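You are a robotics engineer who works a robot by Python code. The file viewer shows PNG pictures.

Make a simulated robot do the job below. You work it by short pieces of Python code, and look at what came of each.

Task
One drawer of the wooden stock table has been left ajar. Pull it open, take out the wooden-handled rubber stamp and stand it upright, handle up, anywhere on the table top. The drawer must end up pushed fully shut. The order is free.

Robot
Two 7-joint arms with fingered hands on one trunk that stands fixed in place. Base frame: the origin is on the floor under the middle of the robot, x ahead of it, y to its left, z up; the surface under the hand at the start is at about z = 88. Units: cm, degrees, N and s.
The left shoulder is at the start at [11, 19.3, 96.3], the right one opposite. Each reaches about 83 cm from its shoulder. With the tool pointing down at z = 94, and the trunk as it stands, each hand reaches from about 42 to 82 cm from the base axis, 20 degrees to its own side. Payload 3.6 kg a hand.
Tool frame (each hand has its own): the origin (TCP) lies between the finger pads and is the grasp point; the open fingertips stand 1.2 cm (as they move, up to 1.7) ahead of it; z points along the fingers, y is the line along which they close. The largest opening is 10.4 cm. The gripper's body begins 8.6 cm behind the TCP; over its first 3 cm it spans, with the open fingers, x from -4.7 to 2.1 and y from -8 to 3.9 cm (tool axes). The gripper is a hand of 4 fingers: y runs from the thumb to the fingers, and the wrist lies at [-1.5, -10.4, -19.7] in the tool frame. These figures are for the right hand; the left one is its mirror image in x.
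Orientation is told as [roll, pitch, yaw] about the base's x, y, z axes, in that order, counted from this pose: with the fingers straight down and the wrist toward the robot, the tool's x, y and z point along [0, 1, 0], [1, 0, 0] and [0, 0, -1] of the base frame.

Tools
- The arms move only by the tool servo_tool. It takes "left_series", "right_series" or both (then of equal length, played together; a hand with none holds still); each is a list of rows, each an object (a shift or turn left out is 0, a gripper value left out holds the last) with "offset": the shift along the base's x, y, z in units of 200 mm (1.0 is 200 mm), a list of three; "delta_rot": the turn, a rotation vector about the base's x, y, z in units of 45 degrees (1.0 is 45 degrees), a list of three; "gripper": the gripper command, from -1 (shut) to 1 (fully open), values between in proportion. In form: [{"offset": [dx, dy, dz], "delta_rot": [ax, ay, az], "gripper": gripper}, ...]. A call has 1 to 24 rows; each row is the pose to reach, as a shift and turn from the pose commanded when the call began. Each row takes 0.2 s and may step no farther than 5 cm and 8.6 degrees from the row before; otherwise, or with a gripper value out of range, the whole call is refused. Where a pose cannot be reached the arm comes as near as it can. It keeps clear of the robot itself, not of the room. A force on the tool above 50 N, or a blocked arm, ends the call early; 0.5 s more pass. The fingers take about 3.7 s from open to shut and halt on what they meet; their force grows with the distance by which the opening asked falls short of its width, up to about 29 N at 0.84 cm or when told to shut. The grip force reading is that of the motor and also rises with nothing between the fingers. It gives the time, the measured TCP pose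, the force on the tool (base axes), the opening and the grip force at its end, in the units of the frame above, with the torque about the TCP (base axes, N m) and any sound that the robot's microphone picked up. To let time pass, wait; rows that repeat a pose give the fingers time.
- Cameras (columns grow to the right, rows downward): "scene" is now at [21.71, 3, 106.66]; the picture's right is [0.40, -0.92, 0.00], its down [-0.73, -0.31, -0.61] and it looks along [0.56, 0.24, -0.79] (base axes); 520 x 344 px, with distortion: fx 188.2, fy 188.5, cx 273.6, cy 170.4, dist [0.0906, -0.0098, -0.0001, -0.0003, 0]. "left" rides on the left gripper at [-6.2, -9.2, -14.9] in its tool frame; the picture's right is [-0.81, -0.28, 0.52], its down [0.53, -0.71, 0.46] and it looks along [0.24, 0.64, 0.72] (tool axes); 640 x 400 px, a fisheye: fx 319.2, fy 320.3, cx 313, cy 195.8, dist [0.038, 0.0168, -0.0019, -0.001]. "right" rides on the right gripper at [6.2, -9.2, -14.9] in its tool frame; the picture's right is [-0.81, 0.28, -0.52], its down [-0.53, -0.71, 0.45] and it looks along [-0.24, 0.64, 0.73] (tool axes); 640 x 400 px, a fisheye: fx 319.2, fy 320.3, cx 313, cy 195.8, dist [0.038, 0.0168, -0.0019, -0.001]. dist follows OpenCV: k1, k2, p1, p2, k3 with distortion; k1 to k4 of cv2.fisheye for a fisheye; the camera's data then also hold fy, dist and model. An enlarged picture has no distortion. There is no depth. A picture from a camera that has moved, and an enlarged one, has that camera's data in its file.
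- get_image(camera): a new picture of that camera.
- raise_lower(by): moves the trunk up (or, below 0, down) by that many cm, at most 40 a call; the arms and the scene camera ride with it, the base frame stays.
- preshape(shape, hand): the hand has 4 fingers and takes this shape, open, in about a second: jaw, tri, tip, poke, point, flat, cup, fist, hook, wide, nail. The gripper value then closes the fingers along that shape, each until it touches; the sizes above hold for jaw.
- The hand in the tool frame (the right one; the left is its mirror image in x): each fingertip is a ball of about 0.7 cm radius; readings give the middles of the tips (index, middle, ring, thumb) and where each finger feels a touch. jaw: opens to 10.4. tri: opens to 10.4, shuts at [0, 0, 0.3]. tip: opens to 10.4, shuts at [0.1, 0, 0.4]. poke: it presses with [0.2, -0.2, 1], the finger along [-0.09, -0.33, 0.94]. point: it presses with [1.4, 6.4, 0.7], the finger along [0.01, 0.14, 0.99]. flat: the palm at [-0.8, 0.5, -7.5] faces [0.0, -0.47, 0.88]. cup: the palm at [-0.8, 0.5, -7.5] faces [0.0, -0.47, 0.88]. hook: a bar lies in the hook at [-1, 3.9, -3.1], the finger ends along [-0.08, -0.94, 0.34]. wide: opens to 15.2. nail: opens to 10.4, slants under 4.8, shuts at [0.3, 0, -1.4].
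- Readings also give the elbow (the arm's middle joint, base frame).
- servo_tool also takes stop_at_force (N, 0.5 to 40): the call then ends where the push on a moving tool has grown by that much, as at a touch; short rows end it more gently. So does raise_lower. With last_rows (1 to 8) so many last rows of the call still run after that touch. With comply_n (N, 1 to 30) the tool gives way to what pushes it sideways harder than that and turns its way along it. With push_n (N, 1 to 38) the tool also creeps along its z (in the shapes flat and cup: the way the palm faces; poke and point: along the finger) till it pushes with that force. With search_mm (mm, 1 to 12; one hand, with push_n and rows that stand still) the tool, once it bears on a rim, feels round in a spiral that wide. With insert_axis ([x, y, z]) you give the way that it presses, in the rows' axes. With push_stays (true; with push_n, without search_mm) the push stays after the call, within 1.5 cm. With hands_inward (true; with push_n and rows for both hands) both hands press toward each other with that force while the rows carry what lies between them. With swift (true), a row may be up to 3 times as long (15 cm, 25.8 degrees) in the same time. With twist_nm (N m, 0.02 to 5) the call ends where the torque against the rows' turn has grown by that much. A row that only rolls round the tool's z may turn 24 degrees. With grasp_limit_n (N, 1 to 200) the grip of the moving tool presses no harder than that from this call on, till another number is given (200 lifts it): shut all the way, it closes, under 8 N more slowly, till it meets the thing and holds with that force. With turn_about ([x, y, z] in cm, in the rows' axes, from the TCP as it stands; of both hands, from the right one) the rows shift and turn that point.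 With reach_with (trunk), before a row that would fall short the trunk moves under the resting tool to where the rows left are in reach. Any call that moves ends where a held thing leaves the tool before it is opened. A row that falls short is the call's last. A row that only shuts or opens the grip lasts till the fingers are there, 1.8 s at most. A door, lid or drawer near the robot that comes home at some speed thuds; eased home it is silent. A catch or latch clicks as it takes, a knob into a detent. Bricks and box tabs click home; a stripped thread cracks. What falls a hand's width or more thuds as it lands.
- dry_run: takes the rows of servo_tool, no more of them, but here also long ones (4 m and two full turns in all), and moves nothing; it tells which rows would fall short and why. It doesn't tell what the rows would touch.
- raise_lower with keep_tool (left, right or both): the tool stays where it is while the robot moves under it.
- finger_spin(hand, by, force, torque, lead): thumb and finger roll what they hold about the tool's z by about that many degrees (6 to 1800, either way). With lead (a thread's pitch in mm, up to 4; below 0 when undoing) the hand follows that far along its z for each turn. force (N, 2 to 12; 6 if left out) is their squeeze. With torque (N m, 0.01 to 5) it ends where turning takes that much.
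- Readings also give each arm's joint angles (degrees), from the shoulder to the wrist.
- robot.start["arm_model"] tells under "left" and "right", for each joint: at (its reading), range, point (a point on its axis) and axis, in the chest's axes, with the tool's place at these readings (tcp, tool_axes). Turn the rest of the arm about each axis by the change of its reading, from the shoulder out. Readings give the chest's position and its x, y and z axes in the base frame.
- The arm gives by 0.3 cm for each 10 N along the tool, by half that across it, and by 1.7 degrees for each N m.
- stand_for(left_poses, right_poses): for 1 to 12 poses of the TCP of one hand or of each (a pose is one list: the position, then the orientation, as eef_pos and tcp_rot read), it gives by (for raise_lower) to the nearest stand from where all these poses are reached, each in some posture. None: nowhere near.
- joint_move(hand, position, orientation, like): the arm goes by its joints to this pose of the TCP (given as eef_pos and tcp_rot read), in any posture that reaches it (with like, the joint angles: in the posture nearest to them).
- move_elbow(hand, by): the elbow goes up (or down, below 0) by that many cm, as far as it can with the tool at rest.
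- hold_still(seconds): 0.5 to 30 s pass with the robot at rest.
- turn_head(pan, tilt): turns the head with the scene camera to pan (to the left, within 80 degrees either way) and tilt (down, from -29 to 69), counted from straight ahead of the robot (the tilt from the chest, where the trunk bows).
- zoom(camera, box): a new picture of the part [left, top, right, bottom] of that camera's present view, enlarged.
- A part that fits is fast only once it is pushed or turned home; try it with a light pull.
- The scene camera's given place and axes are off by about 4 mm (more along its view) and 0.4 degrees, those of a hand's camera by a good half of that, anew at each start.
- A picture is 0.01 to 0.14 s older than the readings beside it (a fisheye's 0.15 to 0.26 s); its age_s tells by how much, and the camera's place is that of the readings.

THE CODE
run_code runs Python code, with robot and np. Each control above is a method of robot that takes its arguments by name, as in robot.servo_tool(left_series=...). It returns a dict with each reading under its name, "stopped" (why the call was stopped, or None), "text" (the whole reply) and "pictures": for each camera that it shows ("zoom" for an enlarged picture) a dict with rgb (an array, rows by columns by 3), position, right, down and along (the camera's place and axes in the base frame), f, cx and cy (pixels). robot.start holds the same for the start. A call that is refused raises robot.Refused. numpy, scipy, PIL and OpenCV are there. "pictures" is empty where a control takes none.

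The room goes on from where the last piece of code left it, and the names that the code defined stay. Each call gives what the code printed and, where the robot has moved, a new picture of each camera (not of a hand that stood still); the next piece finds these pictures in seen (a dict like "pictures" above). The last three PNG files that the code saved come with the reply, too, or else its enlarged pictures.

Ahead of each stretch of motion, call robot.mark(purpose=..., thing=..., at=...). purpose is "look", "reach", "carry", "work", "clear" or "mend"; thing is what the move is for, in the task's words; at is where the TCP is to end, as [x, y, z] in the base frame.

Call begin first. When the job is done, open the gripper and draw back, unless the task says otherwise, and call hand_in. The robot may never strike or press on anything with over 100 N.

Request:
begin()

```text
The code runs in /workdir/runs/start0.
time_s: 0.0
left_eef_pos: [42.42, 30.66, 110.37]
left_tcp_rot: [0.1, 0.0, 0.1]
left_wrist_force: [0.1, 0.2, -0.3]
left_wrist_torque: [-0.01, 0.01, -0.01]
left_gripper_width: 10.4
left_grip_force: 0.1
left_shape: jaw
left_fingertips: [[-0.54, 5.83, 0.25], [1.07, 5.83, 0.36], [2.79, 5.98, -0.03], [-0.01, -5.9, 0.18]]
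left_joint angles: [168.7, 65.6, -65.6, 103.6, 97.4, -115.2, 39.9]
left_elbow: [22.1, 46.4, 107.03]
right_eef_pos: [56.38, -14.25, 106.71]
right_tcp_rot: [-0.1, -0.1, 0.0]
right_wrist_force: [0.2, -0.3, 0.9]
right_wrist_torque: [-0.01, -0.01, 0.04]
right_gripper_width: 10.39
right_grip_force: 0.1
right_shape: jaw
right_fingertips: [[0.6, 5.81, 0.35], [-1.1, 5.87, 0.34], [-2.78, 5.91, -0.01], [-0.02, -5.85, 0.23]]
right_joint angles: [146.6, 32.5, -53.6, 91.0, -108.3, 114.3, -131.0]
right_elbow: [36.93, -34.13, 105.57]
trunk travel left (down, up): [-19.3, 34.3]
chest position: [9.57, 0.03, 97.71]
chest axes: [[0.7676, 0.0003, -0.641], [-0.0004, 1.0, 0.0], [0.641, 0.0003, 0.7676]]
head pan, tilt: [23.4, 52.5]
at 0 s; pictures: scene, right, left
```

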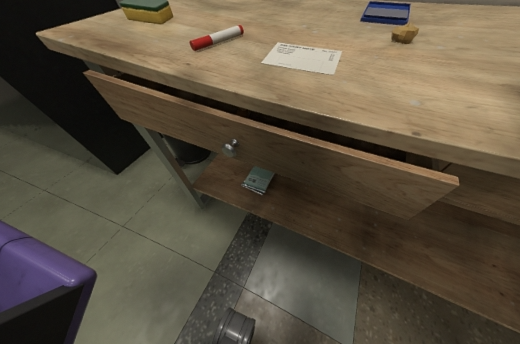

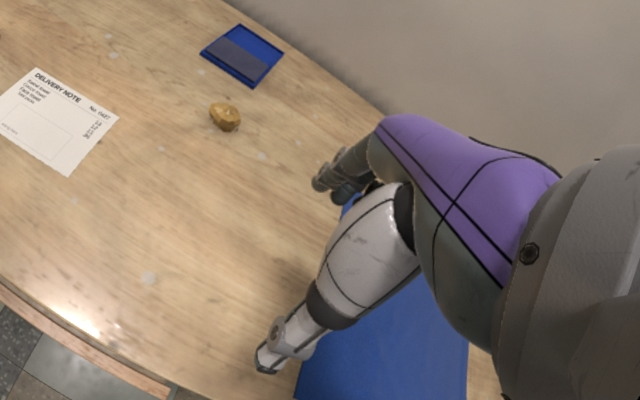

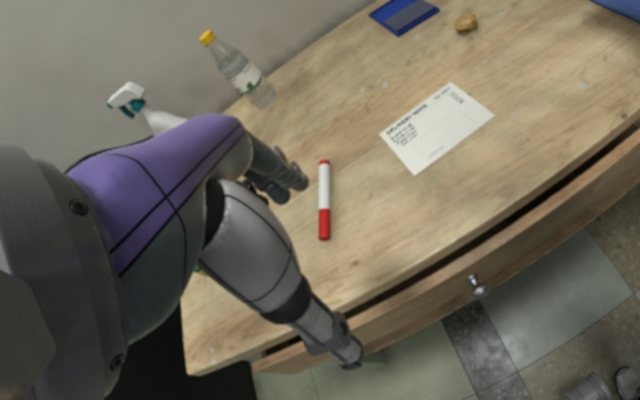

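```python
s=robot.start
print(s.keys())
for k,v in s['pictures'].items():
    print(k,{a:(b if a!='rgb' else b.shape) for a,b in v.items()})
print(s['arm_model'])
z=robot.zoom(camera='scene',box=[190,110,280,180])
print({a:(b if a!='rgb' else b.shape) for a,b in z['pictures']['zoom'].items()})
z2=robot.zoom(camera='left',box=[430,250,530,320])
print(z2['text'])
```

```text
dict_keys(['stopped', 'text', 'time_s', 'left_eef_pos', 'left_tcp_rot', 'left_wrist_force', 'left_wrist_torque', 'left_gripper_width', 'left_grip_force', 'left_shape', 'left_fingertips', 'left_joint angles', 'left_elbow', 'right_eef_pos', 'right_tcp_rot', 'right_wrist_force', 'right_wrist_torque', 'right_gripper_width', 'right_grip_force', 'right_shape', 'right_fingertips', 'right_joint angles', 'right_elbow', 'trunk travel left (down, up)', 'chest position', 'chest axes', 'head pan, tilt', 'pictures', 'arm_model'])
scene {'position': array([ 21.71,   3.  , 106.66]), 'right': array([ 0.3968, -0.9179,  0.    ]), 'down': array([-0.7284, -0.3149, -0.6085]), 'along': array([ 0.5585,  0.2414, -0.7936]), 'f': 188.2, 'cx': 273.6, 'cy': 170.4, 'fy': 188.5, 'dist': array([ 0.0906, -0.0098, -0.0001, -0.0003,  0.    ]), 'model': 'radial', 'age_s': 0.022, 'rgb': (344, 520, 3)}
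right {'position': array([ 47.16,  -8.08, 121.54]), 'right': array([ 0.274 , -0.811 ,  0.5169]), 'down': array([-0.7132, -0.532 , -0.4565]), 'along': array([ 0.6453, -0.2435, -0.7241]), 'f': 319.2, 'cx': 313.0, 'cy': 195.8, 'fy': 320.3, 'dist': array([ 0.038 ,  0.0168, -0.0019, -0.001 ]), 'model': 'fisheye', 'age_s': 0.192, 'rgb': (400, 640, 3)}
left {'position': array([ 33.22,  24.74, 125.11]), 'right': array([-0.276 , -0.8094, -0.5184]), 'down': array([-0.7132,  0.5341, -0.454 ]), 'along': array([ 0.6444,  0.2443, -0.7246]), 'f': 319.2, 'cx': 313.0, 'cy': 195.8, 'fy': 320.3, 'dist': array([ 0.038 ,  0.0168, -0.0019, -0.001 ]), 'model': 'fisheye', 'age_s': 0.174, 'rgb': (400, 640, 3)}
{'left': {'at': [168.74, 65.57, -65.57, 103.58, 97.39, -115.17, 39.86], 'range': [[-66.0, 170.0], [-23.0, 147.0], [-147.0, 147.0], [2.0, 144.0], [-164.0, 164.0], [-115.0, 115.0], [-172.0, 172.0]], 'point': [[2.0, 12.46, 0.0], [2.0, 19.26, 0.0], [2.76, 27.78, 3.8], [3.81, 46.57, 15.26], [1.51, 43.55, 24.15], [-3.5, 32.19, 39.3], [1.86, 32.2, 38.05]], 'axis': [[0.0, -1.0, 0.0], [-0.9808, 0.0, 0.1952], [-0.0807, -0.9105, -0.4056], [0.9665, -0.171, 0.1915], [0.2559, 0.5798, -0.7735], [-0.1454, -0.768, -0.6237], [-0.9738, -0.0003, 0.2274]], 'slides': [False, False, False, False, False, False, False], 'tcp': [17.16, 30.7, 30.85], 'tool_axes': [[-0.0005, 1.0, -0.0005], [0.7677, 0.0007, 0.6409], [0.6409, -0.0001, -0.7677]]}, 'right': {'at': [146.56, 32.48, -53.59, 91.02, -108.29, 114.29, -130.98], 'range': [[-66.0, 170.0], [-23.0, 147.0], [-147.0, 147.0], [2.0, 144.0], [-164.0, 164.0], [-115.0, 115.0], [-172.0, 172.0]], 'point': [[2.0, -12.46, 0.0], [2.0, -19.26, 0.0], [6.35, -24.29, 6.59], [15.75, -34.04, 23.97], [14.65, -29.22, 32.28], [9.45, -15.74, 45.5], [14.81, -15.74, 44.25]], 'axis': [[0.0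, -1.0, 0.0], [0.8345, 0.0, -0.551], [0.4648, -0.537, 0.704], [-0.8473, -0.5007, 0.1775], [-0.2654, 0.6884, 0.6751], [-0.171, 0.6555, -0.7356], [0.974, 0.0, -0.2264]], 'slides': [False, False, False, False, False, False, False], 'tcp': [30.12, -14.24, 37.07], 'tool_axes': [[-0.0001, 1.0, -0.0005], [0.767, 0.0004, 0.6417], [0.6417, -0.0003, -0.767]]}}
{'position': array([ 21.71,   3.  , 106.66]), 'right': array([ 0.3968, -0.9179,  0.    ]), 'down': array([-0.7284, -0.3149, -0.6085]), 'along': array([ 0.5585,  0.2414, -0.7936]), 'f': 940.7, 'cx': 449.1, 'cy': 298.5, 'age_s': 0.022, 'rgb': (347, 520, 3)}
4.52 times; it has an f, cx and cy of its own
at 0 s; pictures: 002_zoom.png, 003_zoom.png
```

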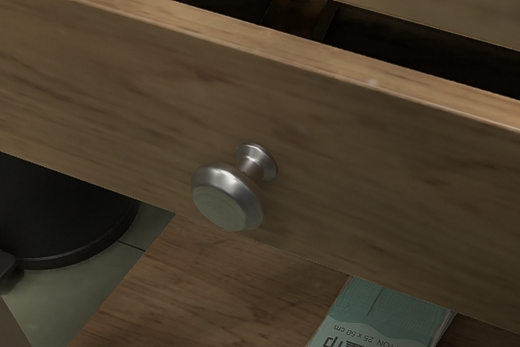

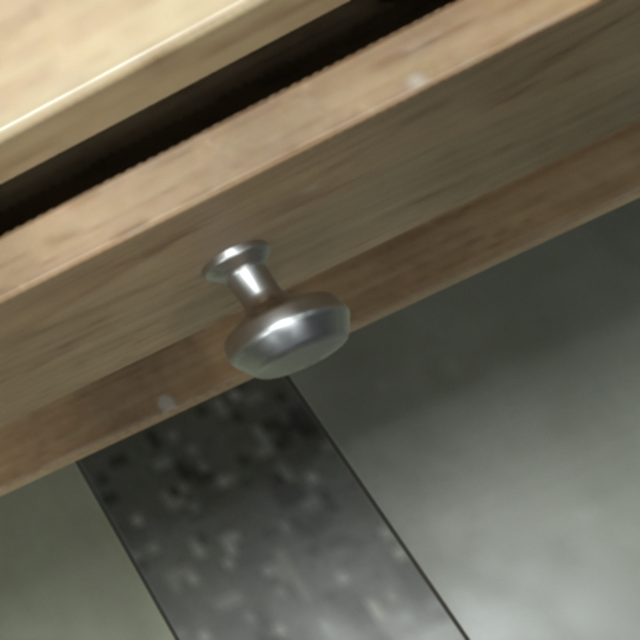

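```python
import cv2
from PIL import Image
from scipy.spatial.transform import Rotation as Rot
def ray(p,u,v):
    m=p.get('model')
    fx=p['f'];fy=p.get('fy',fx)
    K=np.array([[fx,0,p['cx']],[0,fy,p['cy']],[0,0,1.]])
    pt=np.array([[[u,v]]],float)
    if m=='fisheye':
        x,y=cv2.fisheye.undistortPoints(pt,K,np.array(p['dist'],float))[0,0]
    elif m=='radial':
        x,y=cv2.undistortPointsIter(pt,K,np.array(p['dist'],float),None,None,(3,100,1e-9))[0,0]
    else:
        x,y=(u-p['cx'])/fx,(v-p['cy'])/fy
    d=x*np.array(p['right'])+y*np.array(p['down'])+np.array(p['along'])
    return np.array(p['position'],float),d/np.linalg.norm(d)
def proj(p,P):
    P=np.atleast_2d(np.array(P,float))-p['position']
    c=np.stack([P@p['right'],P@p['down'],P@p['along']],1)
    m=p.get('model');fx=p['f'];fy=p.get('fy',fx)
    K=np.array([[fx,0,p['cx']],[0,fy,p['cy']],[0,0,1.]])
    if m=='fisheye':
        return cv2.fisheye.projectPoints(c[None],np.zeros(3),np.zeros(3),K,np.array(p['dist'],float))[0][0]
    d=np.array(p['dist'],float) if m=='radial' else np.zeros(5)
    return cv2.projectPoints(c,np.zeros(3),np.zeros(3),K,d)[0][:,0]
def tri(*rs):
    A=np.zeros((3,3));b=np.zeros(3)
    for o,d in rs:
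        M=np.eye(3)-np.outer(d,d);A+=M;b+=M@o
    P=np.linalg.solve(A,b)
    return P,[round(float(np.linalg.norm(np.cross(P-o,d))),2) for o,d in rs]
def onz(r,z):
    o,d=r;return o+d*(z-o[2])/d[2]
def onplane(r,p0,n):
    o,d=r;n=np.array(n,float);return o+d*((np.array(p0)-o)@n)/(d@n)
np.set_printoptions(precision=2,suppress=True)
Zs=z['pictures']['zoom'];Zl=z2['pictures']['zoom']
print({a:(b if a!='rgb' else b.shape) for a,b in Zl.items()})
print('knob face',tri(ray(Zs,219,208),ray(Zl,296,358)))
print('knob base',tri(ray(Zs,257,161),ray(Zl,237,260)))
S=s['pictures']['scene'];L=s['pictures']['left'];R=s['pictures']['right']
for n,p in (('S',S),('L',L),('R',R)):
    Image.fromarray(p['rgb']).resize((p['rgb'].shape[1]*3,p['rgb'].shape[0]*3),Image.BICUBIC).save(n+'.png')
```

```text
{'position': array([ 33.22,  24.74, 125.11]), 'right': array([-0.28, -0.81, -0.52]), 'down': array([-0.71,  0.53, -0.45]), 'along': array([ 0.64,  0.24, -0.72]), 'f': 1442.6, 'cx': -555.8, 'cy': -149.4, 'age_s': 0.174, 'rgb': (640, 640, 3)}
knob face (array([42.61, 22.79, 77.49]), [0.21, 0.21])
knob base (array([45.47, 22.58, 77.75]), [0.21, 0.21])
at 0 s; pictures: S.png, L.png, R.png
```

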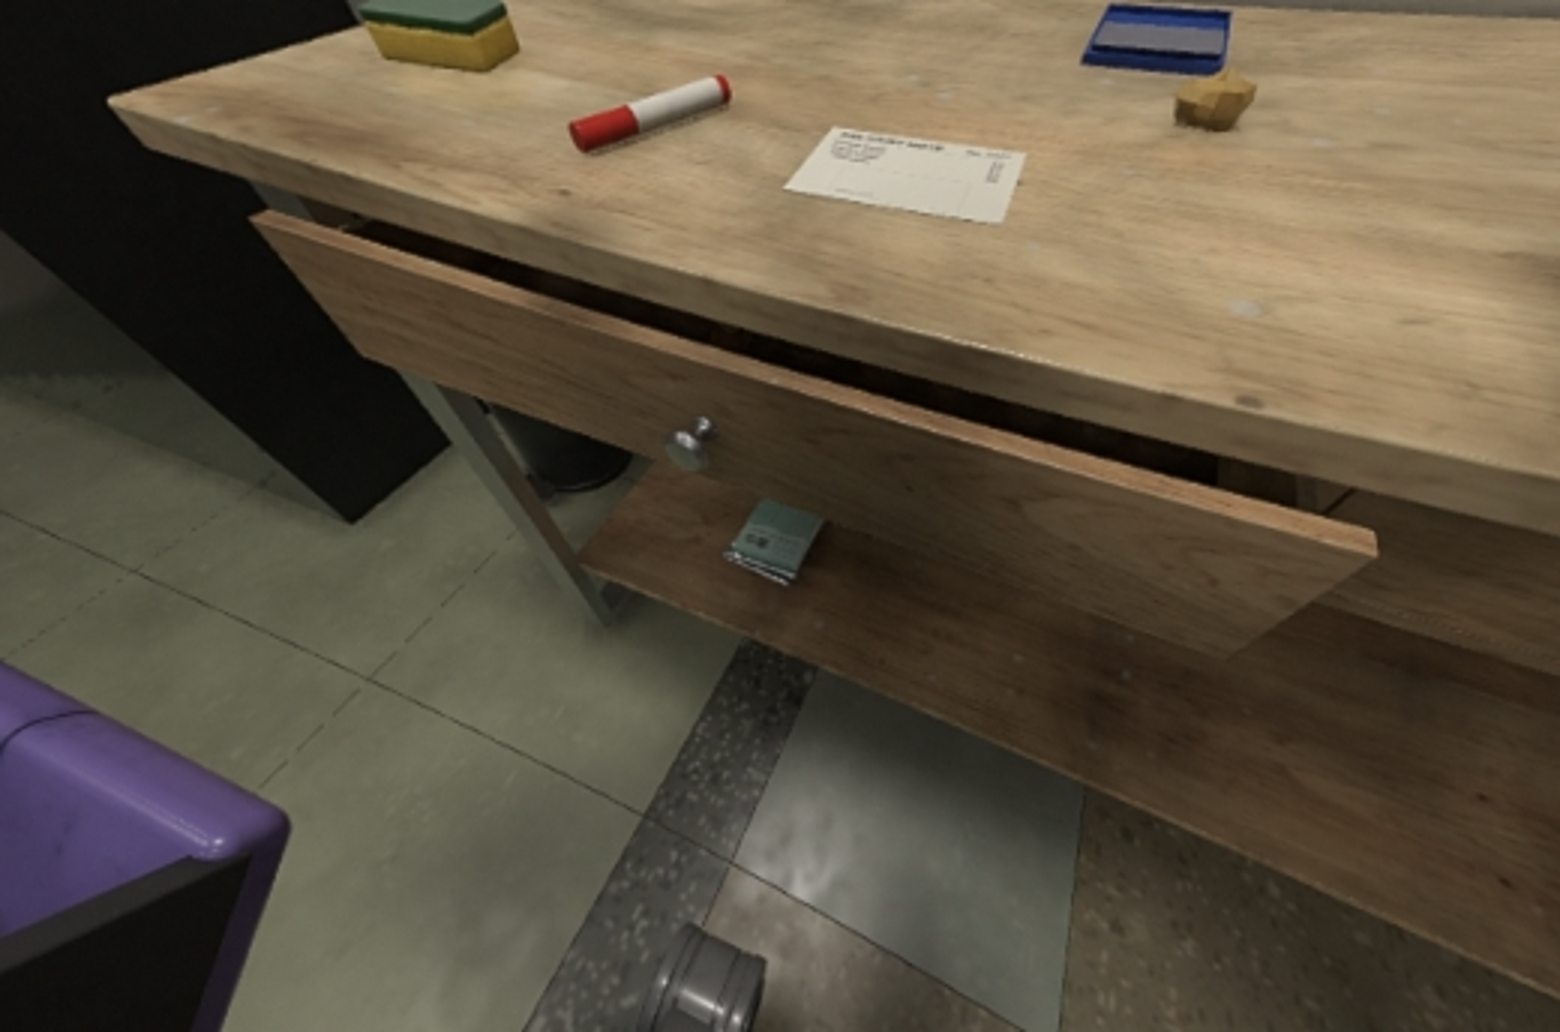

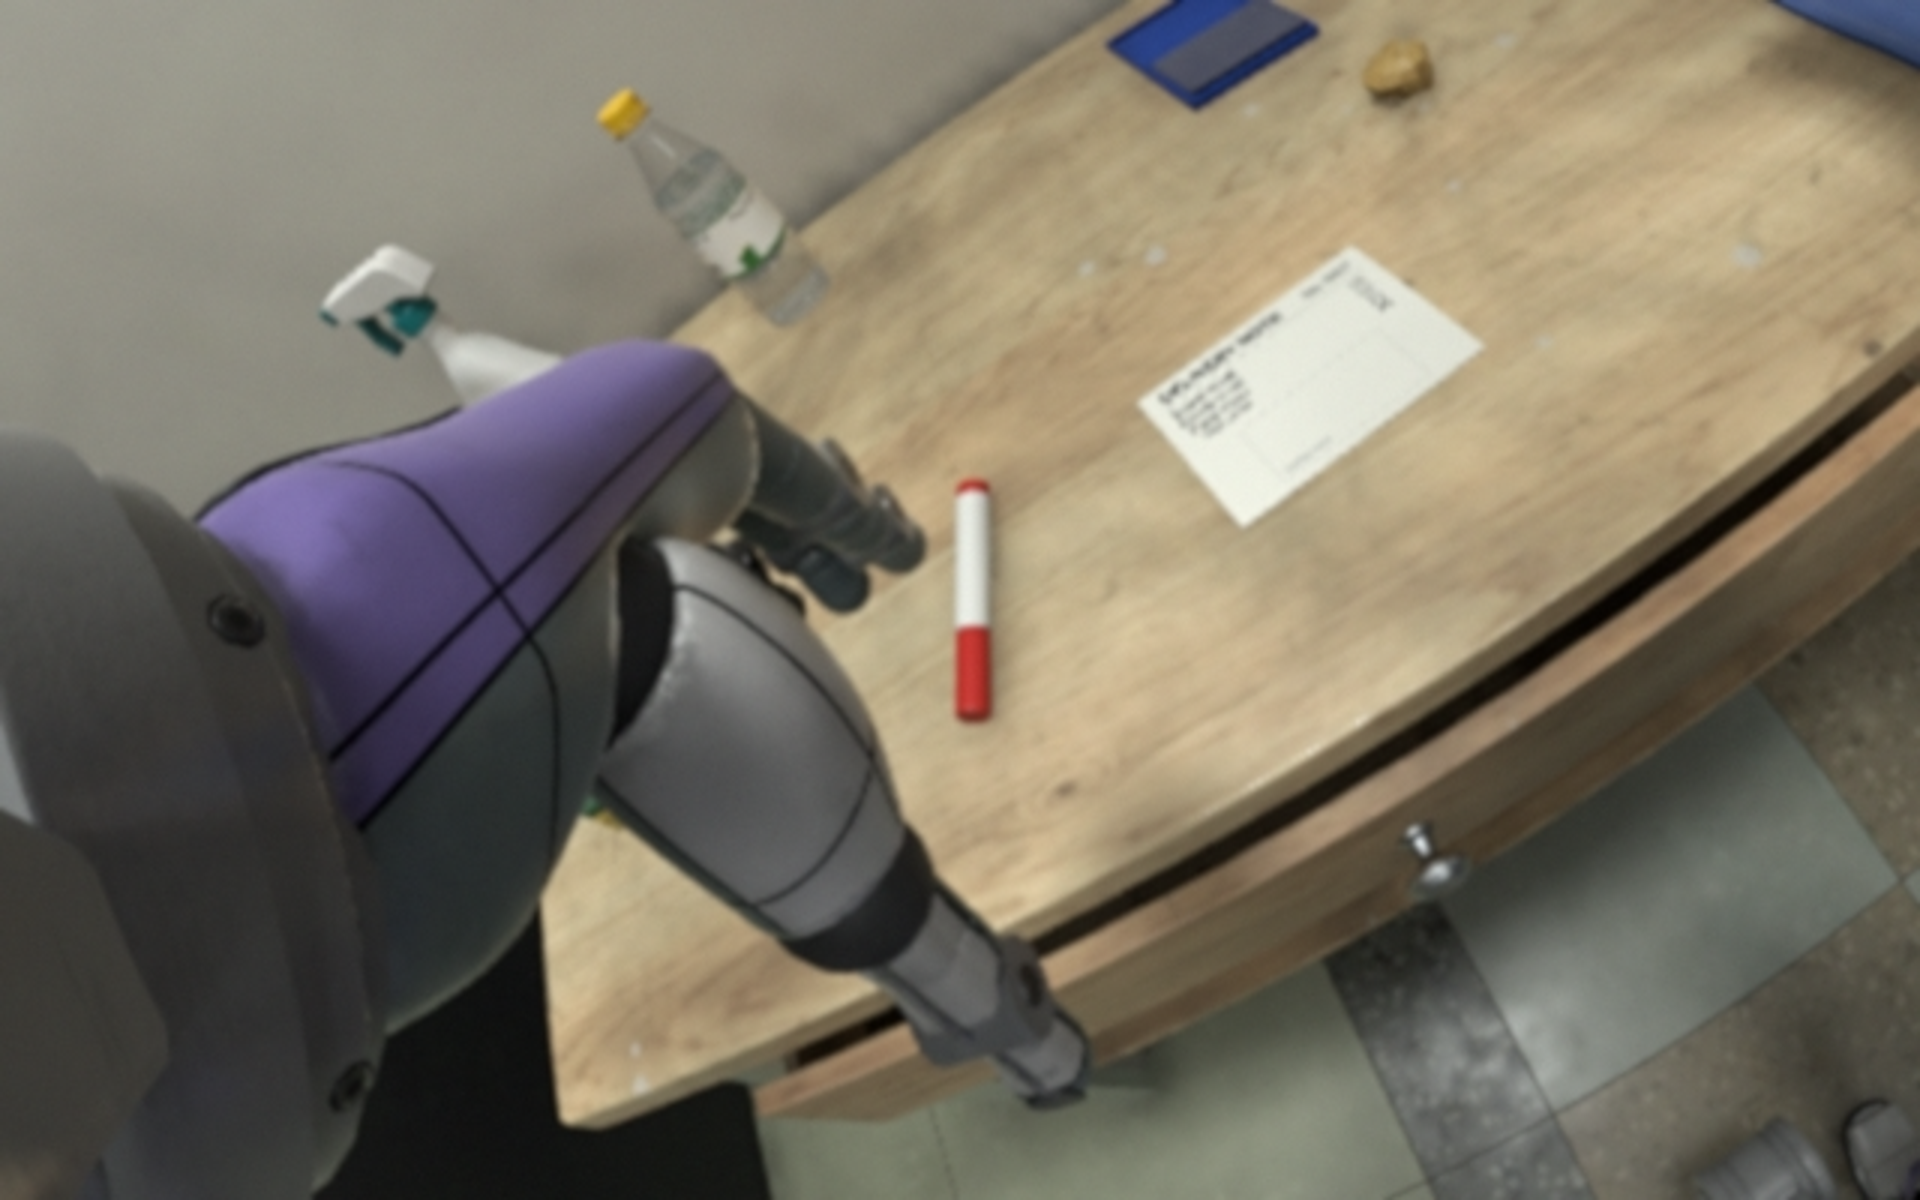

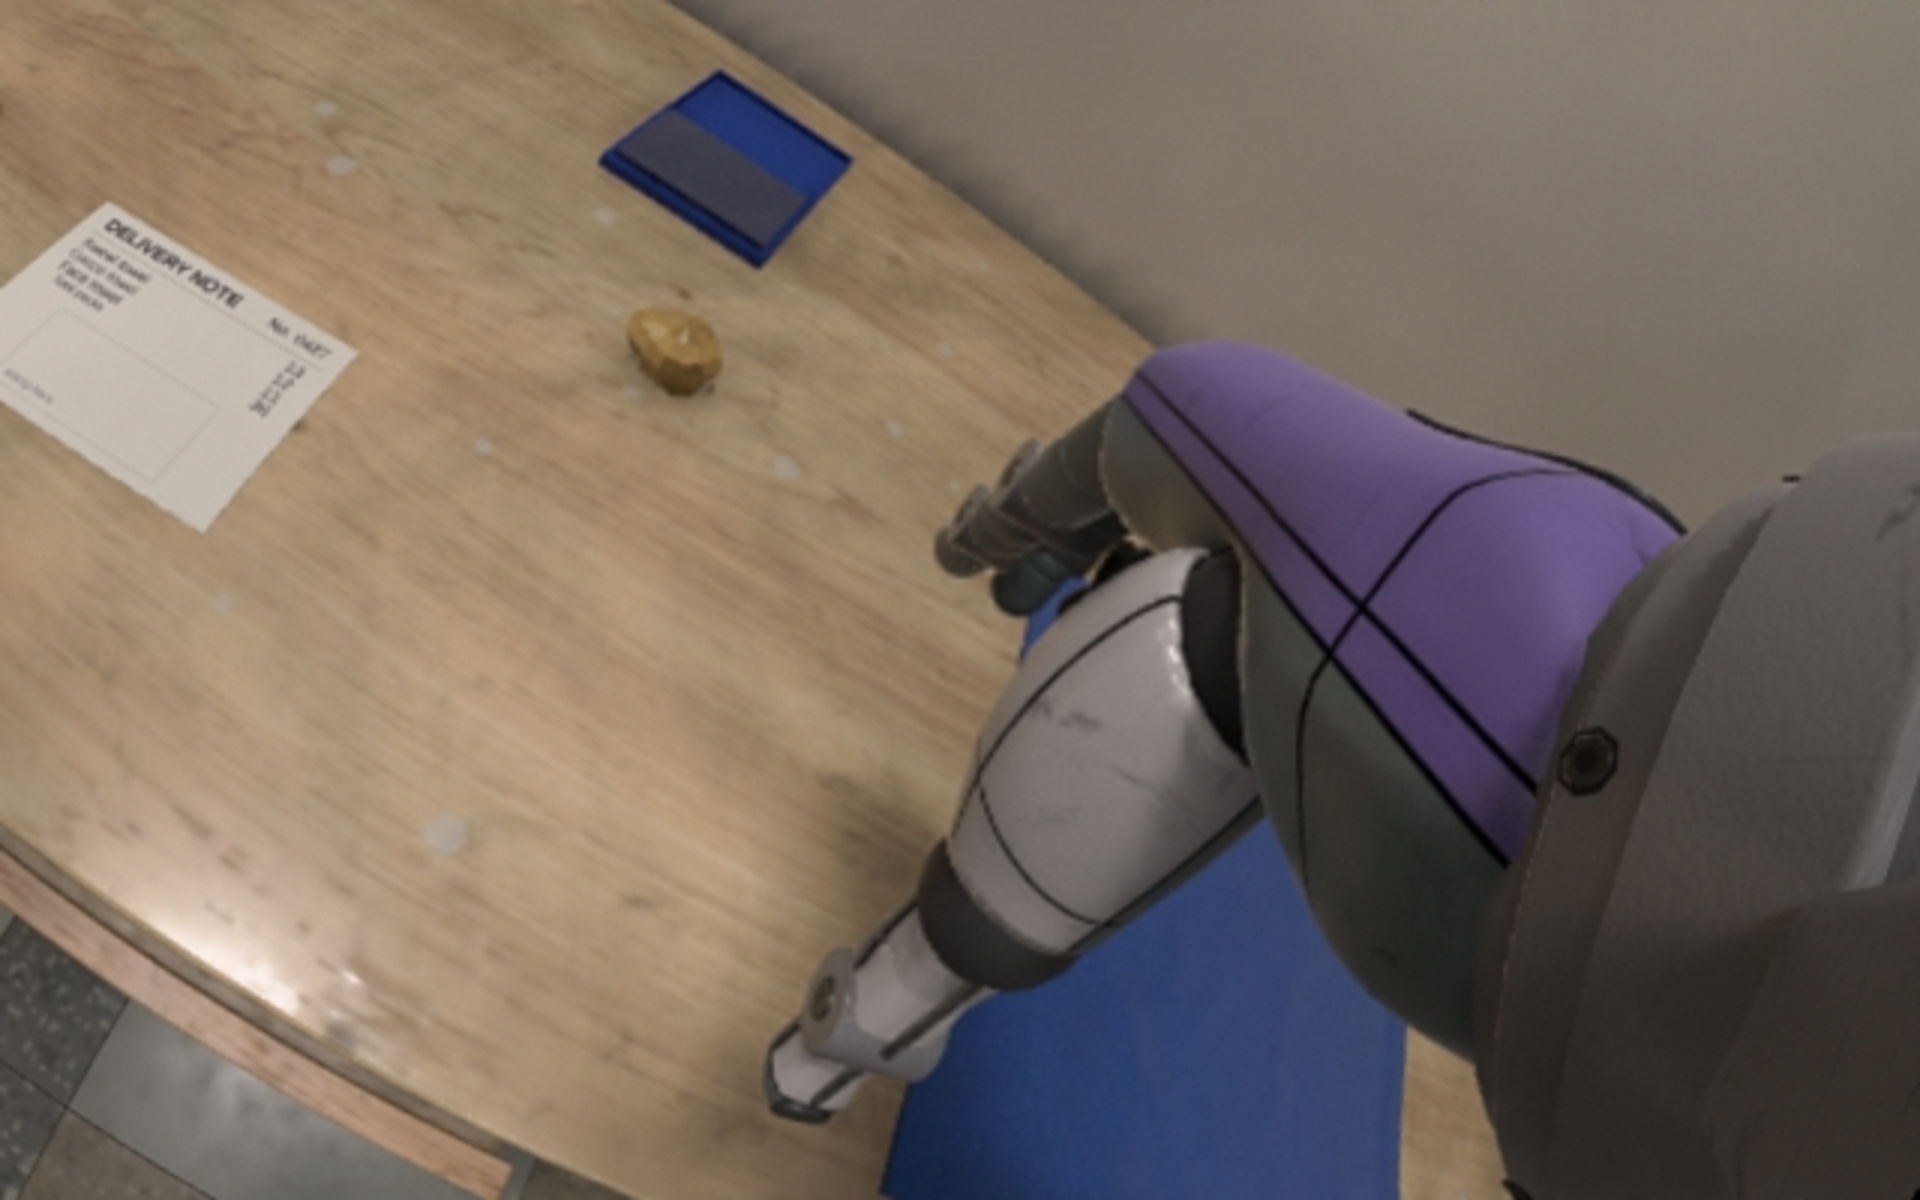

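```python
def r3(p,u,v): return ray(p,(u+.5)/3-.5,(v+.5)/3-.5)
print('note TL',tri(r3(S,835,127),r3(L,1138,402),r3(R,108,201)))
print('note TR',tri(r3(S,1026,153),r3(L,1352,245),r3(R,359,353)))
print('note BR',tri(r3(S,1002,222),r3(L,1485,346),r3(R,204,533)))
print('note BL',tri(r3(S,783,188),r3(L,1243,527)))
print('spot',tri(r3(S,1245,308),r3(L,1746,256),r3(R,446,834)))
print('table corner',tri(r3(S,108,99),r3(L,562,1120)))
print('drawer TL front',tri(r3(S,249,218),r3(L,757,1112)))
print('drawer TR front',tri(r3(S,1378,554),r3(R,500,1203)))
print('drawer TR back',tri(r3(S,1372,531),r3(R,513,1167)))
for u,v in [(108,99),(600,245),(1000,350),(1550,480)]: print('edge',onz(r3(S,u,v),88))
for u,v in [(562,1120),(1100,880),(1350,725),(1900,350)]: print('edgeL',onz(r3(L,u,v),88))
for zz in (83,84):
  for u,v in [(249,218),(770,385),(1100,478),(1378,554),(1372,531)]: print('dr',onz(r3(S,u,v),zz))
for u,v in [(363,355),(1225,657),(249,218),(1378,554)]: print('front',onplane(r3(S,u,v),[45.5,22,0],[1,0,0]))
a=robot.zoom(camera='scene',box=[380,120,520,230])
b=robot.zoom(camera='scene',box=[180,80,330,150])
c=robot.zoom(camera='scene',box=[30,20,150,120])
```

```text
note TL (array([69.01, 22.76, 88.6 ]), [0.43, 0.35, 0.2])
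note TR (array([70.05,  8.19, 88.48]), [0.4, 0.35, 0.18])
note BR (array([59.74,  7.46, 88.5 ]), [0.41, 0.38, 0.19])
note BL (array([58.94, 22.22, 88.46]), [0.25, 0.25])
spot (array([55.62, -6.1 , 88.23]), [0.44, 0.41, 0.14])
table corner (array([47.94, 69.32, 88.77]), [0.07, 0.07])
drawer TL front (array([45.72, 58.74, 84.19]), [0.02, 0.02])
drawer TR front (array([ 45.3 , -13.75,  84.14]), [0.12, 0.12])
drawer TR back (array([ 46.67, -13.67,  84.12]), [0.14, 0.14])
edge [49.13 72.11 88.  ]
edge [48.57 29.65 88.  ]
edge [48.35  4.35 88.  ]
edge [ 47.64 -16.93  88.  ]
edgeL [48.19 70.3  88.  ]
edgeL [47.65 35.29 88.  ]
edgeL [48.03 23.17 88.  ]
edgeL [47.29 -7.08 88.  ]
dr [46.97 61.7  83.  ]
dr [46.37 17.24 83.  ]
dr [46.48 -2.72 83.  ]
dr [ 46.44 -14.72  83.  ]
dr [ 47.85 -14.65  83.  ]
dr [45.91 59.22 84.  ]
dr [45.33 16.63 84.  ]
dr [45.44 -2.48 84.  ]
dr [ 45.4  -13.97  84.  ]
dr [ 46.75 -13.9   84.  ]
front [45.5  58.09 72.79]
front [ 45.5  -13.93  72.22]
front [45.5  58.28 84.38]
front [ 45.5  -14.05  83.9 ]
at 0 s; pictures: 004_zoom.png, 005_zoom.png, 006_zoom.png
```

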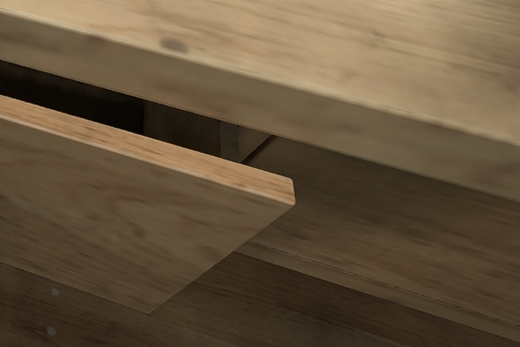

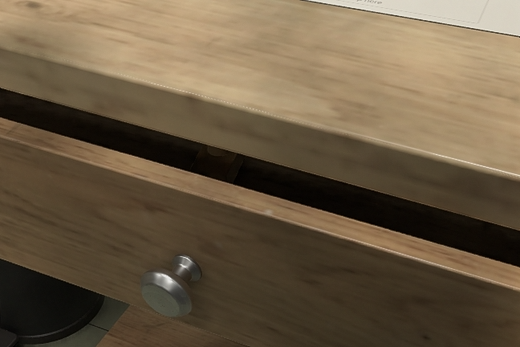

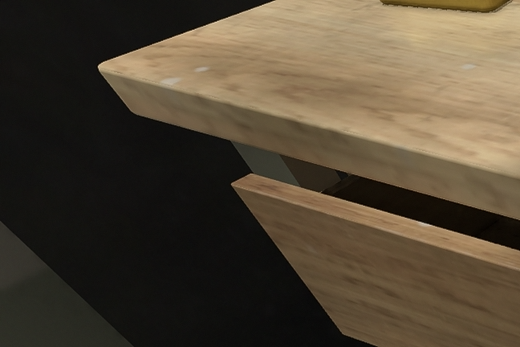

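```python
def bright(p,name,g=0.5,sc=2):
    im=(255*(p['rgb']/255.)**g).astype(np.uint8)
    Image.fromarray(im).resize((im.shape[1]*sc,im.shape[0]*sc),Image.BICUBIC).save(name)
d=robot.zoom(camera='scene',box=[205,85,292,143])['pictures']['zoom']
bright(d,'d.png',0.45)
bright(a['pictures']['zoom'],'a.png',0.55)
```

```text
at 0 s; pictures: d.png, a.png
```

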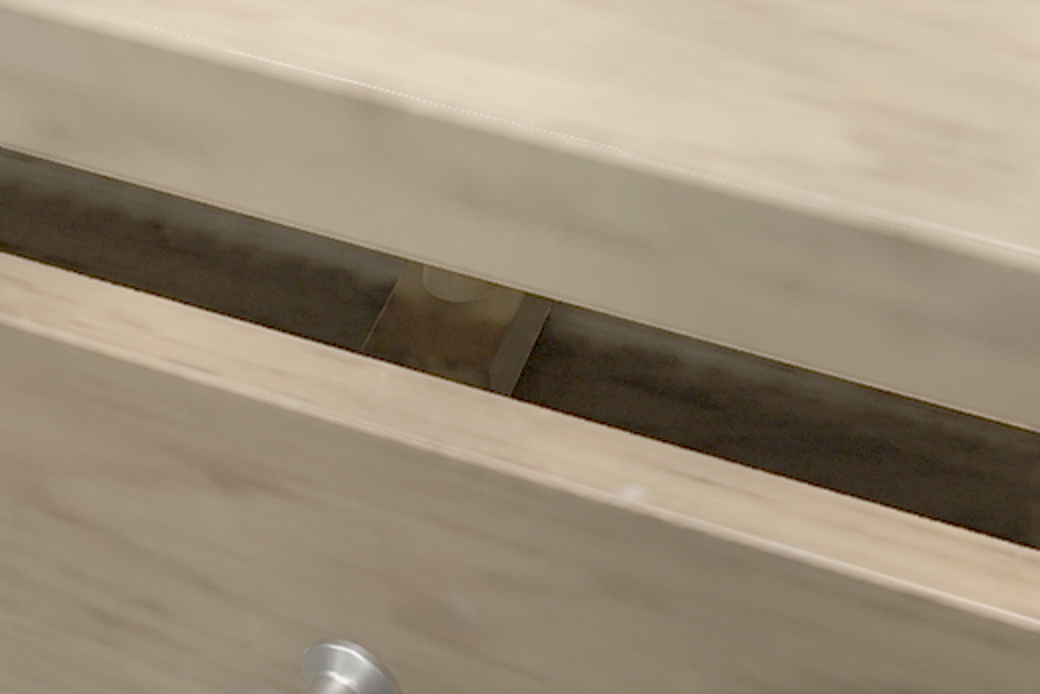

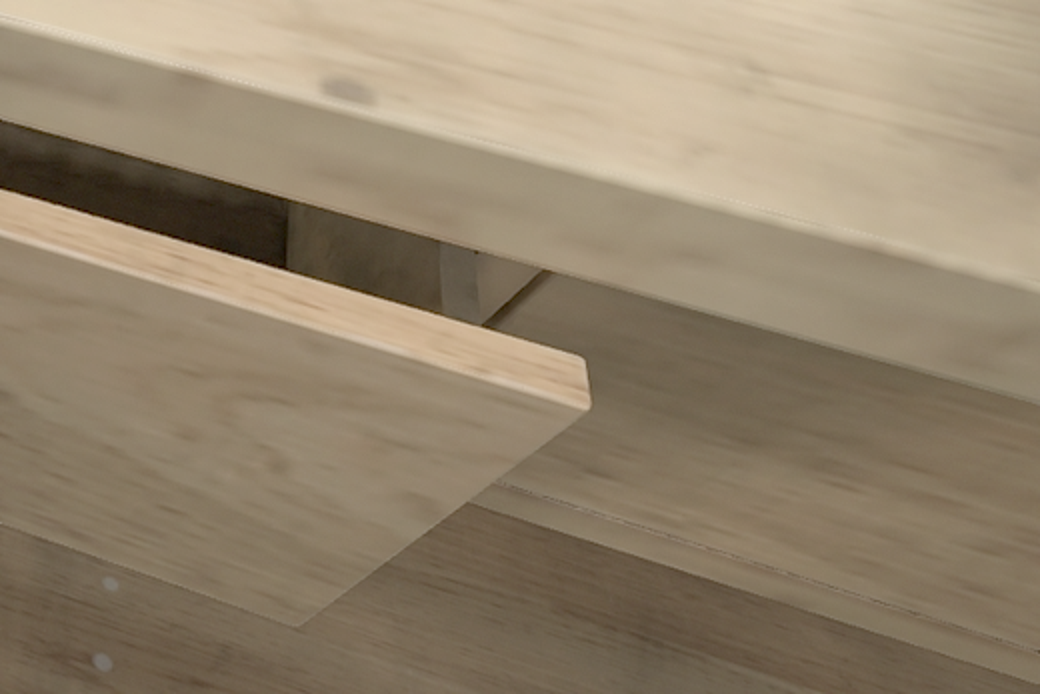

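```python
def r2(p,u,v): return ray(p,(u+.5)/2-.5,(v+.5)/2-.5)
for zz in (75,76,77): print(zz,onz(r2(d,460,277),zz),onz(r2(d,412,265),zz),onz(r2(d,362,348),zz),onz(r2(d,525,297),zz),onz(r2(d,490,370),zz))
A=a['pictures']['zoom']
print('closed neighbour',onz(r2(A,500,484),72.2),onz(r2(A,1030,652),72.2), 'this',onz(r2(A,297,626),72.2),onz(r2(A,5,527),72.2))
R0=np.array([[0,1,0],[1,0,0],[0,0,-1.]]).T
def rpy2R(r): return Rot.from_euler('xyz',r,degrees=True).as_matrix()@R0
def R2rpy(M): return Rot.from_matrix(M@R0.T).as_euler('xyz',degrees=True)
def Rzy(zv,yv):
    zv=np.array(zv,float);zv/=np.linalg.norm(zv);yv=np.array(yv,float);yv-=zv*(yv@zv);yv/=np.linalg.norm(yv)
    return np.stack([np.cross(yv,zv),yv,zv],1)
for th in (45,60,75,90):
    t=np.radians(th)
    for nm,yv in (('y-',[0,-1,0]),('y+',[0,1,0]),('yup',[np.cos(t),0,np.sin(t)])):
        M=Rzy([np.sin(t),0,-np.cos(t)],yv);rp=list(R2rpy(M))
        ps=[[x,22.7,77.6]+rp for x in (50,44,35,24)]
        o=[]
        for h in ('left','right'):
            r=robot.stand_for(**{h+'_poses':ps}); o.append(r['text'])
        print(th,nm,np.round(rp),o)
```

```text
75 [60.63 28.95 75.  ] [60.6  30.22 75.  ] [57.38 29.68 75.  ] [60.55 27.2  75.  ] [57.82 26.64 75.  ]
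76 [59.4  28.13 76.  ] [59.37 29.36 76.  ] [56.25 28.84 76.  ] [59.32 26.43 76.  ] [56.68 25.89 76.  ]
77 [58.17 27.31 77.  ] [58.14 28.5  77.  ] [55.13 28.   77.  ] [58.09 25.67 77.  ] [55.54 25.15 77.  ]
closed neighbour [ 53.06 -19.83  72.2 ] [ 52.91 -33.64  72.2 ] this [ 45.26 -13.92  72.2 ] [45.18 -5.48 72.2 ]
45 y- [ 45.   0. -90.] ['by: 20.0', 'by: None']
45 y+ [-45.   0.  90.] ['by: 20.0', 'by: 20.0']
45 yup [  0. -45.   0.] ['by: 20.0', 'by: None']
60 y- [ 60.   0. -90.] ['by: 20.0', 'by: None']
60 y+ [-60.   0.  90.] ['by: None', 'by: 20.0']
60 yup [  0. -60.   0.] ['by: 10.0', 'by: None']
75 y- [ 75.   0. -90.] ['by: 10.0', 'by: None']
75 y+ [-75.   0.  90.] ['by: 20.0', 'by: 10.0']
75 yup [  0. -75.   0.] ['by: 0.0', 'by: None']
90 y- [ 90.   0. -90.] ['by: 10.0', 'by: None']
90 y+ [-90.   0.  90.] ['by: 10.0', 'by: 10.0']
solution.py:74: UserWarning: Gimbal lock detected. Setting third angle to zero since it is not possible to uniquely determine all angles.
90 yup [  0. -90.   0.] ['by: 0.0', 'by: None']
at 0 s; pictures: scene
```

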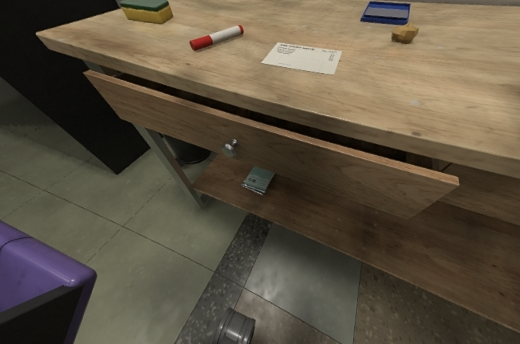

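```python
import warnings;warnings.filterwarnings('ignore')
def P(p,M): return [float(x) for x in list(p)+list(R2rpy(M))]
for th in (50,60,70):
    t=np.radians(th)
    Mk=Rzy([np.sin(t),0,-np.cos(t)],[0,-1,0])
    for yaw in (0,-45,-90):
        Ms=rpy2R([0,0,yaw])
        ps=[P([x,22.7,77.6],Mk) for x in (52,44,35,23,19)]+[P([39.5,28.5,80],Ms),P([39.5,28.5,99],Ms),P([54,33,96],Ms),P([54,33,104],Ms),P([20,24,90],Mk)]
        print(th,yaw,robot.stand_for(left_poses=ps)['text'])
```

```text
50 0 by: 30.0
50 -45 by: 30.0
50 -90 by: None
60 0 by: 30.0
60 -45 by: 30.0
60 -90 by: None
70 0 by: 30.0
70 -45 by: 30.0
70 -90 by: None
at 0 s; pictures: scene
```

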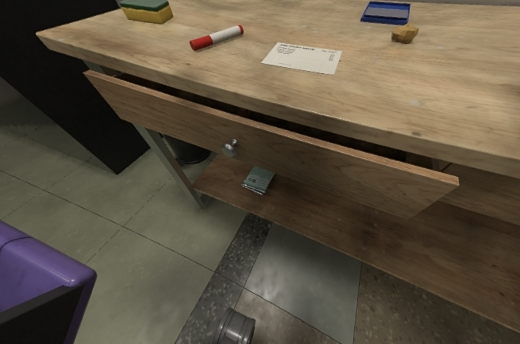

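```python
robot.mark(purpose='reach',thing='drawer knob',at=[43.8,22.7,77.6])
r=robot.raise_lower(by=30,keep_tool='both')
print(r['text'])
```

```text
time_s: 5.2
left_eef_pos: [42.51, 30.69, 110.1]
left_tcp_rot: [0.1, 0.1, 0.1]
left_wrist_force: [0.0, 0.2, -0.5]
left_wrist_torque: [-0.01, 0.04, 0.01]
left_gripper_width: 10.4
left_grip_force: 0.1
left_shape: jaw
left_fingertips: [[-0.54, 5.83, 0.25], [1.07, 5.83, 0.36], [2.79, 5.98, -0.03], [-0.01, -5.9, 0.18]]
left_joint angles: [120.4, 84.7, -98.3, 128.7, 67.6, -67.5, 48.8]
left_elbow: [9.6, 50.13, 127.65]
right_eef_pos: [56.35, -14.26, 106.67]
right_tcp_rot: [-0.1, 0.0, 0.1]
right_wrist_force: [-0.4, 0.0, 1.2]
right_wrist_torque: [-0.03, 0.02, -0.03]
right_gripper_width: 10.39
right_grip_force: 0.0
right_shape: jaw
right_fingertips: [[0.6, 5.81, 0.35], [-1.1, 5.87, 0.34], [-2.78, 5.91, -0.01], [-0.02, -5.85, 0.23]]
right_joint angles: [93.9, 42.4, -74.2, 101.8, -128.9, 78.7, -121.9]
right_elbow: [28.31, -38.19, 122.41]
trunk travel left (down, up): [-49.3, 4.3]
chest position: [1.78, 0.01, 127.6]
chest axes: [[0.9584, 0.0, -0.2855], [0.0, 1.0, 0.0], [0.2855, 0.0, 0.9584]]
head pan, tilt: [23.4, 52.5]
at 5 s; pictures: scene
```

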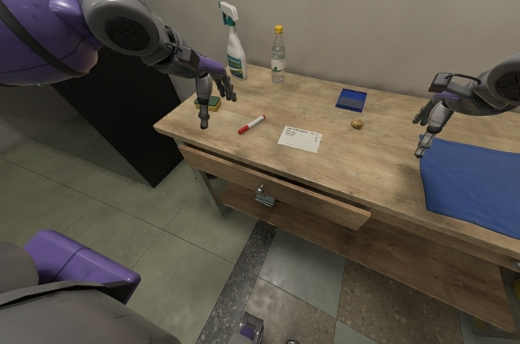

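```python
from scipy.spatial.transform import Slerp
from scipy.interpolate import CubicSpline, PchipInterpolator
last=r
def cur(h='left'): return np.array(last[h+'_eef_pos'],float),rpy2R(last[h+'_tcp_rot'])
def g_of(w): return float(np.clip(2*w/10.4-1,-1,1))
def row(p0,M0,p,M,g=None):
    o={'offset':[float(x) for x in (np.array(p)-p0)/20],'delta_rot':[float(x) for x in np.degrees(Rot.from_matrix(M@M0.T).as_rotvec())/45]}
    if g is not None:o['gripper']=float(g)
    return o
def Mori(th,psi): return Rot.from_euler('y',-th,degrees=True).as_matrix()@rpy2R([0,0,psi])
p0,M0=cur()
for th,psi in ((78,-90),(78,-70),(78,-45)):
    Mk=Mori(th,psi);Ms=Mori(0,-55)
    seq=[([37,22.7,77.6],Mk),([43.5,22.7,77.6],Mk),([33,22.7,77.6],Mk),([22,22.7,77.6],Mk),([19,23,79],Mk),([22,25,93],Mori(50,-65)),([39,28.5,92],Ms),([39,28.5,80],Ms),([39,28.5,99],Ms),([54,30,100],Ms),([54,30,95],Ms),([54,30,103],Ms),([22,25,95],Mori(50,-65)),([19,23,78],Mk),([35,23,78],Mk),([52,23,78],Mk)]
    print(th,psi,robot.dry_run(left_series=[row(p0,M0,p,M) for p,M in seq])['text'])
S2=robot.get_image(camera='scene')['pictures']['scene']
u,v=proj(S2,[44,22.7,77.6])[0];print(S2['position'],u,v)
K2=robot.zoom(camera='scene',box=[int(u-43),int(v-29),int(u+44),int(v+29)])['pictures']['zoom']
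bright(K2,'k2.png',0.7)
bright(Zs,'zs.png',0.7)
```

```text
78 -90 every row is in reach
left fingertips at the last pose, as now bent (base frame): [[52.1, 17.2, 77.5], [52.6, 17.1, 79.2], [52.5, 17.0, 80.9], [52.2, 28.9, 78.2]]
78 -70 every row is in reach
left fingertips at the last pose, as now bent (base frame): [[52.5, 17.4, 79.5], [53.0, 17.8, 81.1], [52.9, 18.3, 82.8], [51.7, 28.6, 76.2]]
78 -45 every row is in reach
left fingertips at the last pose, as now bent (base frame): [[53.0, 18.5, 81.7], [53.4, 19.6, 83.0], [53.2, 20.7, 84.3], [51.3, 27.2, 74.1]]
[ 11.68   2.99 138.29] 259.58331981328786 189.45765683663683
at 5 s; pictures: scene, k2.png, zs.png
```

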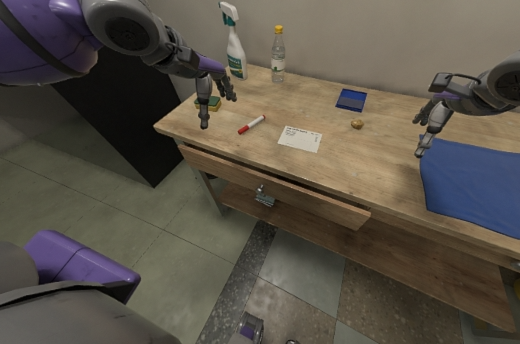

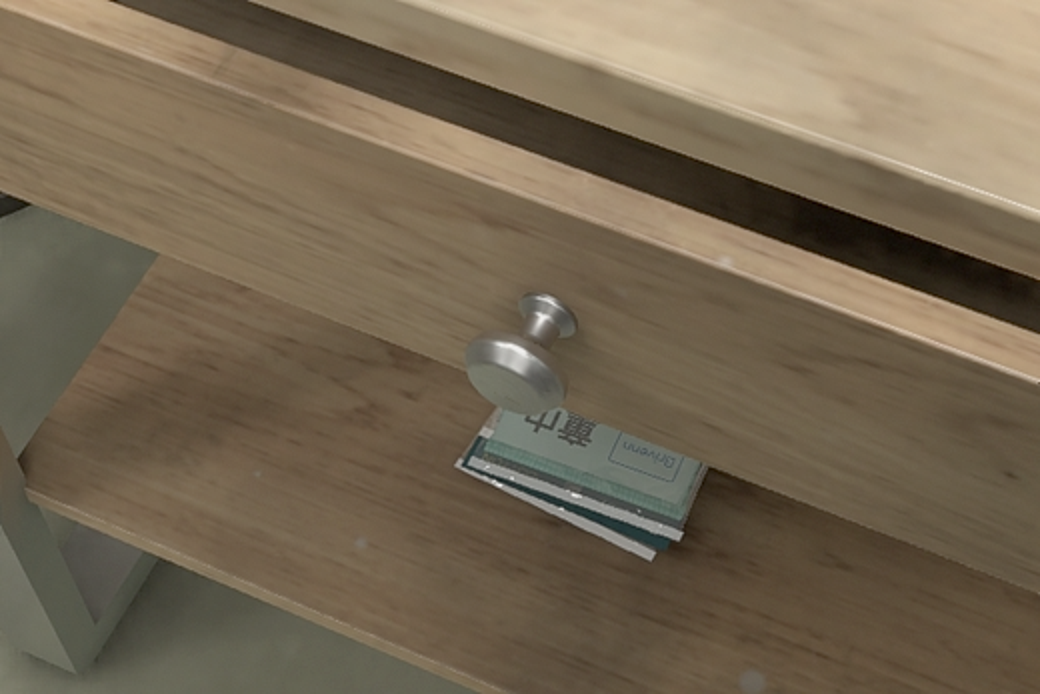

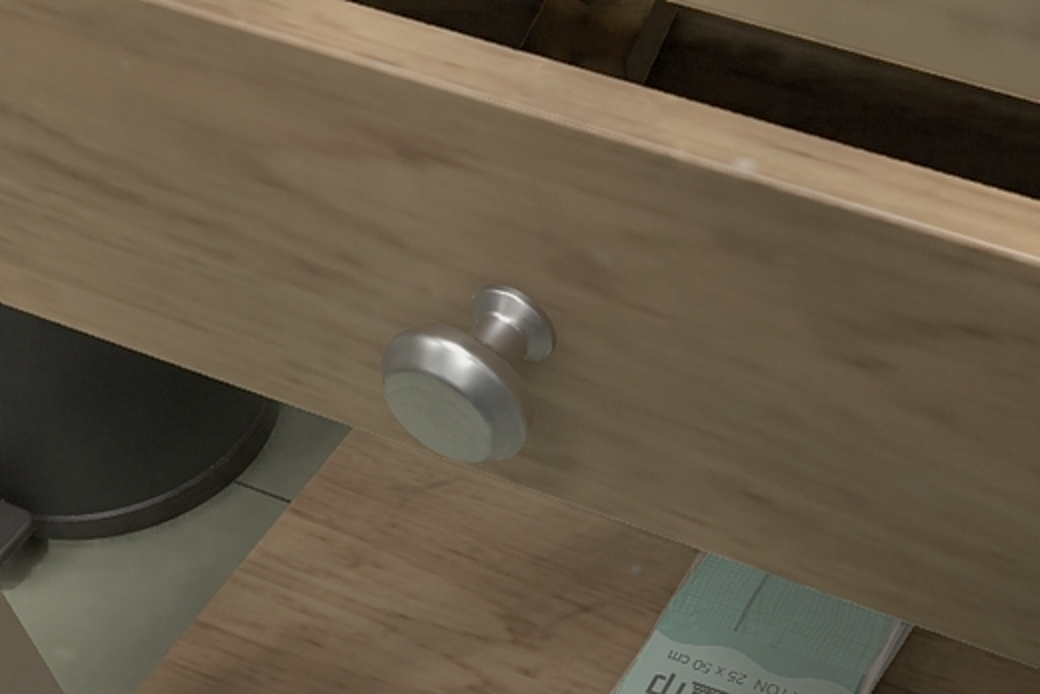

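```python
print('face',tri(ray(Zs,219,208),ray(Zl,296,358),r2(K2,507,388)))
print('base',tri(ray(Zs,257,161),ray(Zl,237,260),r2(K2,549,316)))
def plan(wps,h='left',vmax=3.6,wmax=7.0,start=None,g0=None,nmin=3,ease=(True,True)):
    """wps: list of (pos,M,width or None). returns list of (p,M,g) smooth samples"""
    p0,M0=start if start else cur(h)
    ps=np.array([p0]+[w[0] for w in wps],float);Ms=[M0]+[w[1] for w in wps]
    rv=np.array([np.degrees(Rot.from_matrix(M@M0.T).as_rotvec()) for M in Ms])
    seg=[max(np.linalg.norm(ps[i+1]-ps[i])/vmax,np.degrees(Rot.from_matrix(Ms[i+1]@Ms[i].T).magnitude())/wmax,1e-3) for i in range(len(wps))]
    t=np.r_[0,np.cumsum(seg)]
    fp=PchipInterpolator(t,ps);fr=PchipInterpolator(t,rv)
    useg=any(w[2] is not None for w in wps)
    ws=[last[h+'_gripper_width'] if g0 is None else g0]
    for w in wps: ws.append(ws[-1] if w[2] is None else w[2])
    tt=np.linspace(0,t[-1],600);PP=fp(tt);RR=Rot.from_rotvec(np.radians(fr(tt)))
    ds=np.maximum(np.linalg.norm(np.diff(PP,axis=0),axis=1)/vmax,np.degrees((RR[1:]*RR[:-1].inv()).magnitude())/wmax)+1e-9
    sarr=np.r_[0,np.cumsum(ds)]
    n=nmin
    while True:
        k=np.arange(n);v=np.ones(n)
        if ease[0]: v=np.minimum(v,(k+1)/3)
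        if ease[1]: v=np.minimum(v,(n-k)/3.5)
        if v.sum()>=sarr[-1]:break
        n+=1
    ti=np.interp(np.cumsum(v)/v.sum()*sarr[-1],sarr,tt)
    return [(fp(x),Rot.from_rotvec(np.radians(fr(x))).as_matrix()@M0,g_of(np.interp(x,t,ws)) if useg else None) for x in ti],(p0,M0)
def show(r,h='left'):
    print('stopped:',r['stopped'])
    print('\n'.join(l for l in r['text'].split('\n') if not l.startswith(('right' if h=='left' else 'left','chest axes','head','trunk'))))
def go(wps,h='left',dry=False,kw={},**k):
    global last
    sm,(p0,M0)=plan(wps,h,**k)
    print(len(sm),'rows')
    if dry:
        for p,M,g in sm: print(p,R2rpy(M),g)
        print(robot.dry_run(**{h+'_series':[row(p0,M0,*x) for x in (sm if len(sm)<=24 else sm[1::2])]})['text']);return
    for i in range(0,len(sm),24):
        ch=sm[i:i+24]
        last=robot.servo_tool(**{h+'_series':[row(p0,M0,*x) for x in ch]},**kw)
        if last['stopped']:break
        p0,M0=ch[-1][0],ch[-1][1]
    show(last,h);return last
Mk=Mori(80,-90)
p0,M0=cur()
Mmid=Slerp([0,1],Rot.from_matrix([M0,Mk]))(0.8).as_matrix()
robot.mark(purpose='reach',thing='drawer knob',at=[43.5,22.7,77.5])
go([([36,23.8,83],Mmid,6.0),([38.5,22.6,77.5],Mk,5.5)])
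```

```text
face (array([42.67, 22.7 , 77.5 ]), [0.11, 0.3, 0.21])
base (array([45.5 , 22.52, 77.74]), [0.15, 0.27, 0.13])
19 rows
stopped: None
time_s: 6.6
left_eef_pos: [38.76, 28.91, 102.89]
left_tcp_rot: [13.2, -10.3, -15.5]
left_wrist_force: [0.7, -0.1, -0.4]
left_wrist_torque: [-0.01, -0.02, -0.01]
left_gripper_width: 9.04
left_grip_force: 0.0
left_shape: jaw
left_fingertips: [[-0.6, 4.94, 0.46], [1.13, 5.02, 0.49], [2.72, 5.29, 0.0], [0.06, -4.53, 0.55]]
left_joint angles: [106.7, 91.5, -107.9, 143.8, 28.9, -55.1, 54.0]
left_elbow: [5.53, 50.56, 126.29]
left hand out of reach, approached as far as the arm can: row 5 (row 5: joint 4 at its end (1 is at the shoulder); short by 1.7 cm and 5.0 degrees)
left joints allow a turn about the tool's z of: [240.0, 0.0]
chest position: [1.77, 0.01, 127.6]
at 7 s; pictures: scene, left
```

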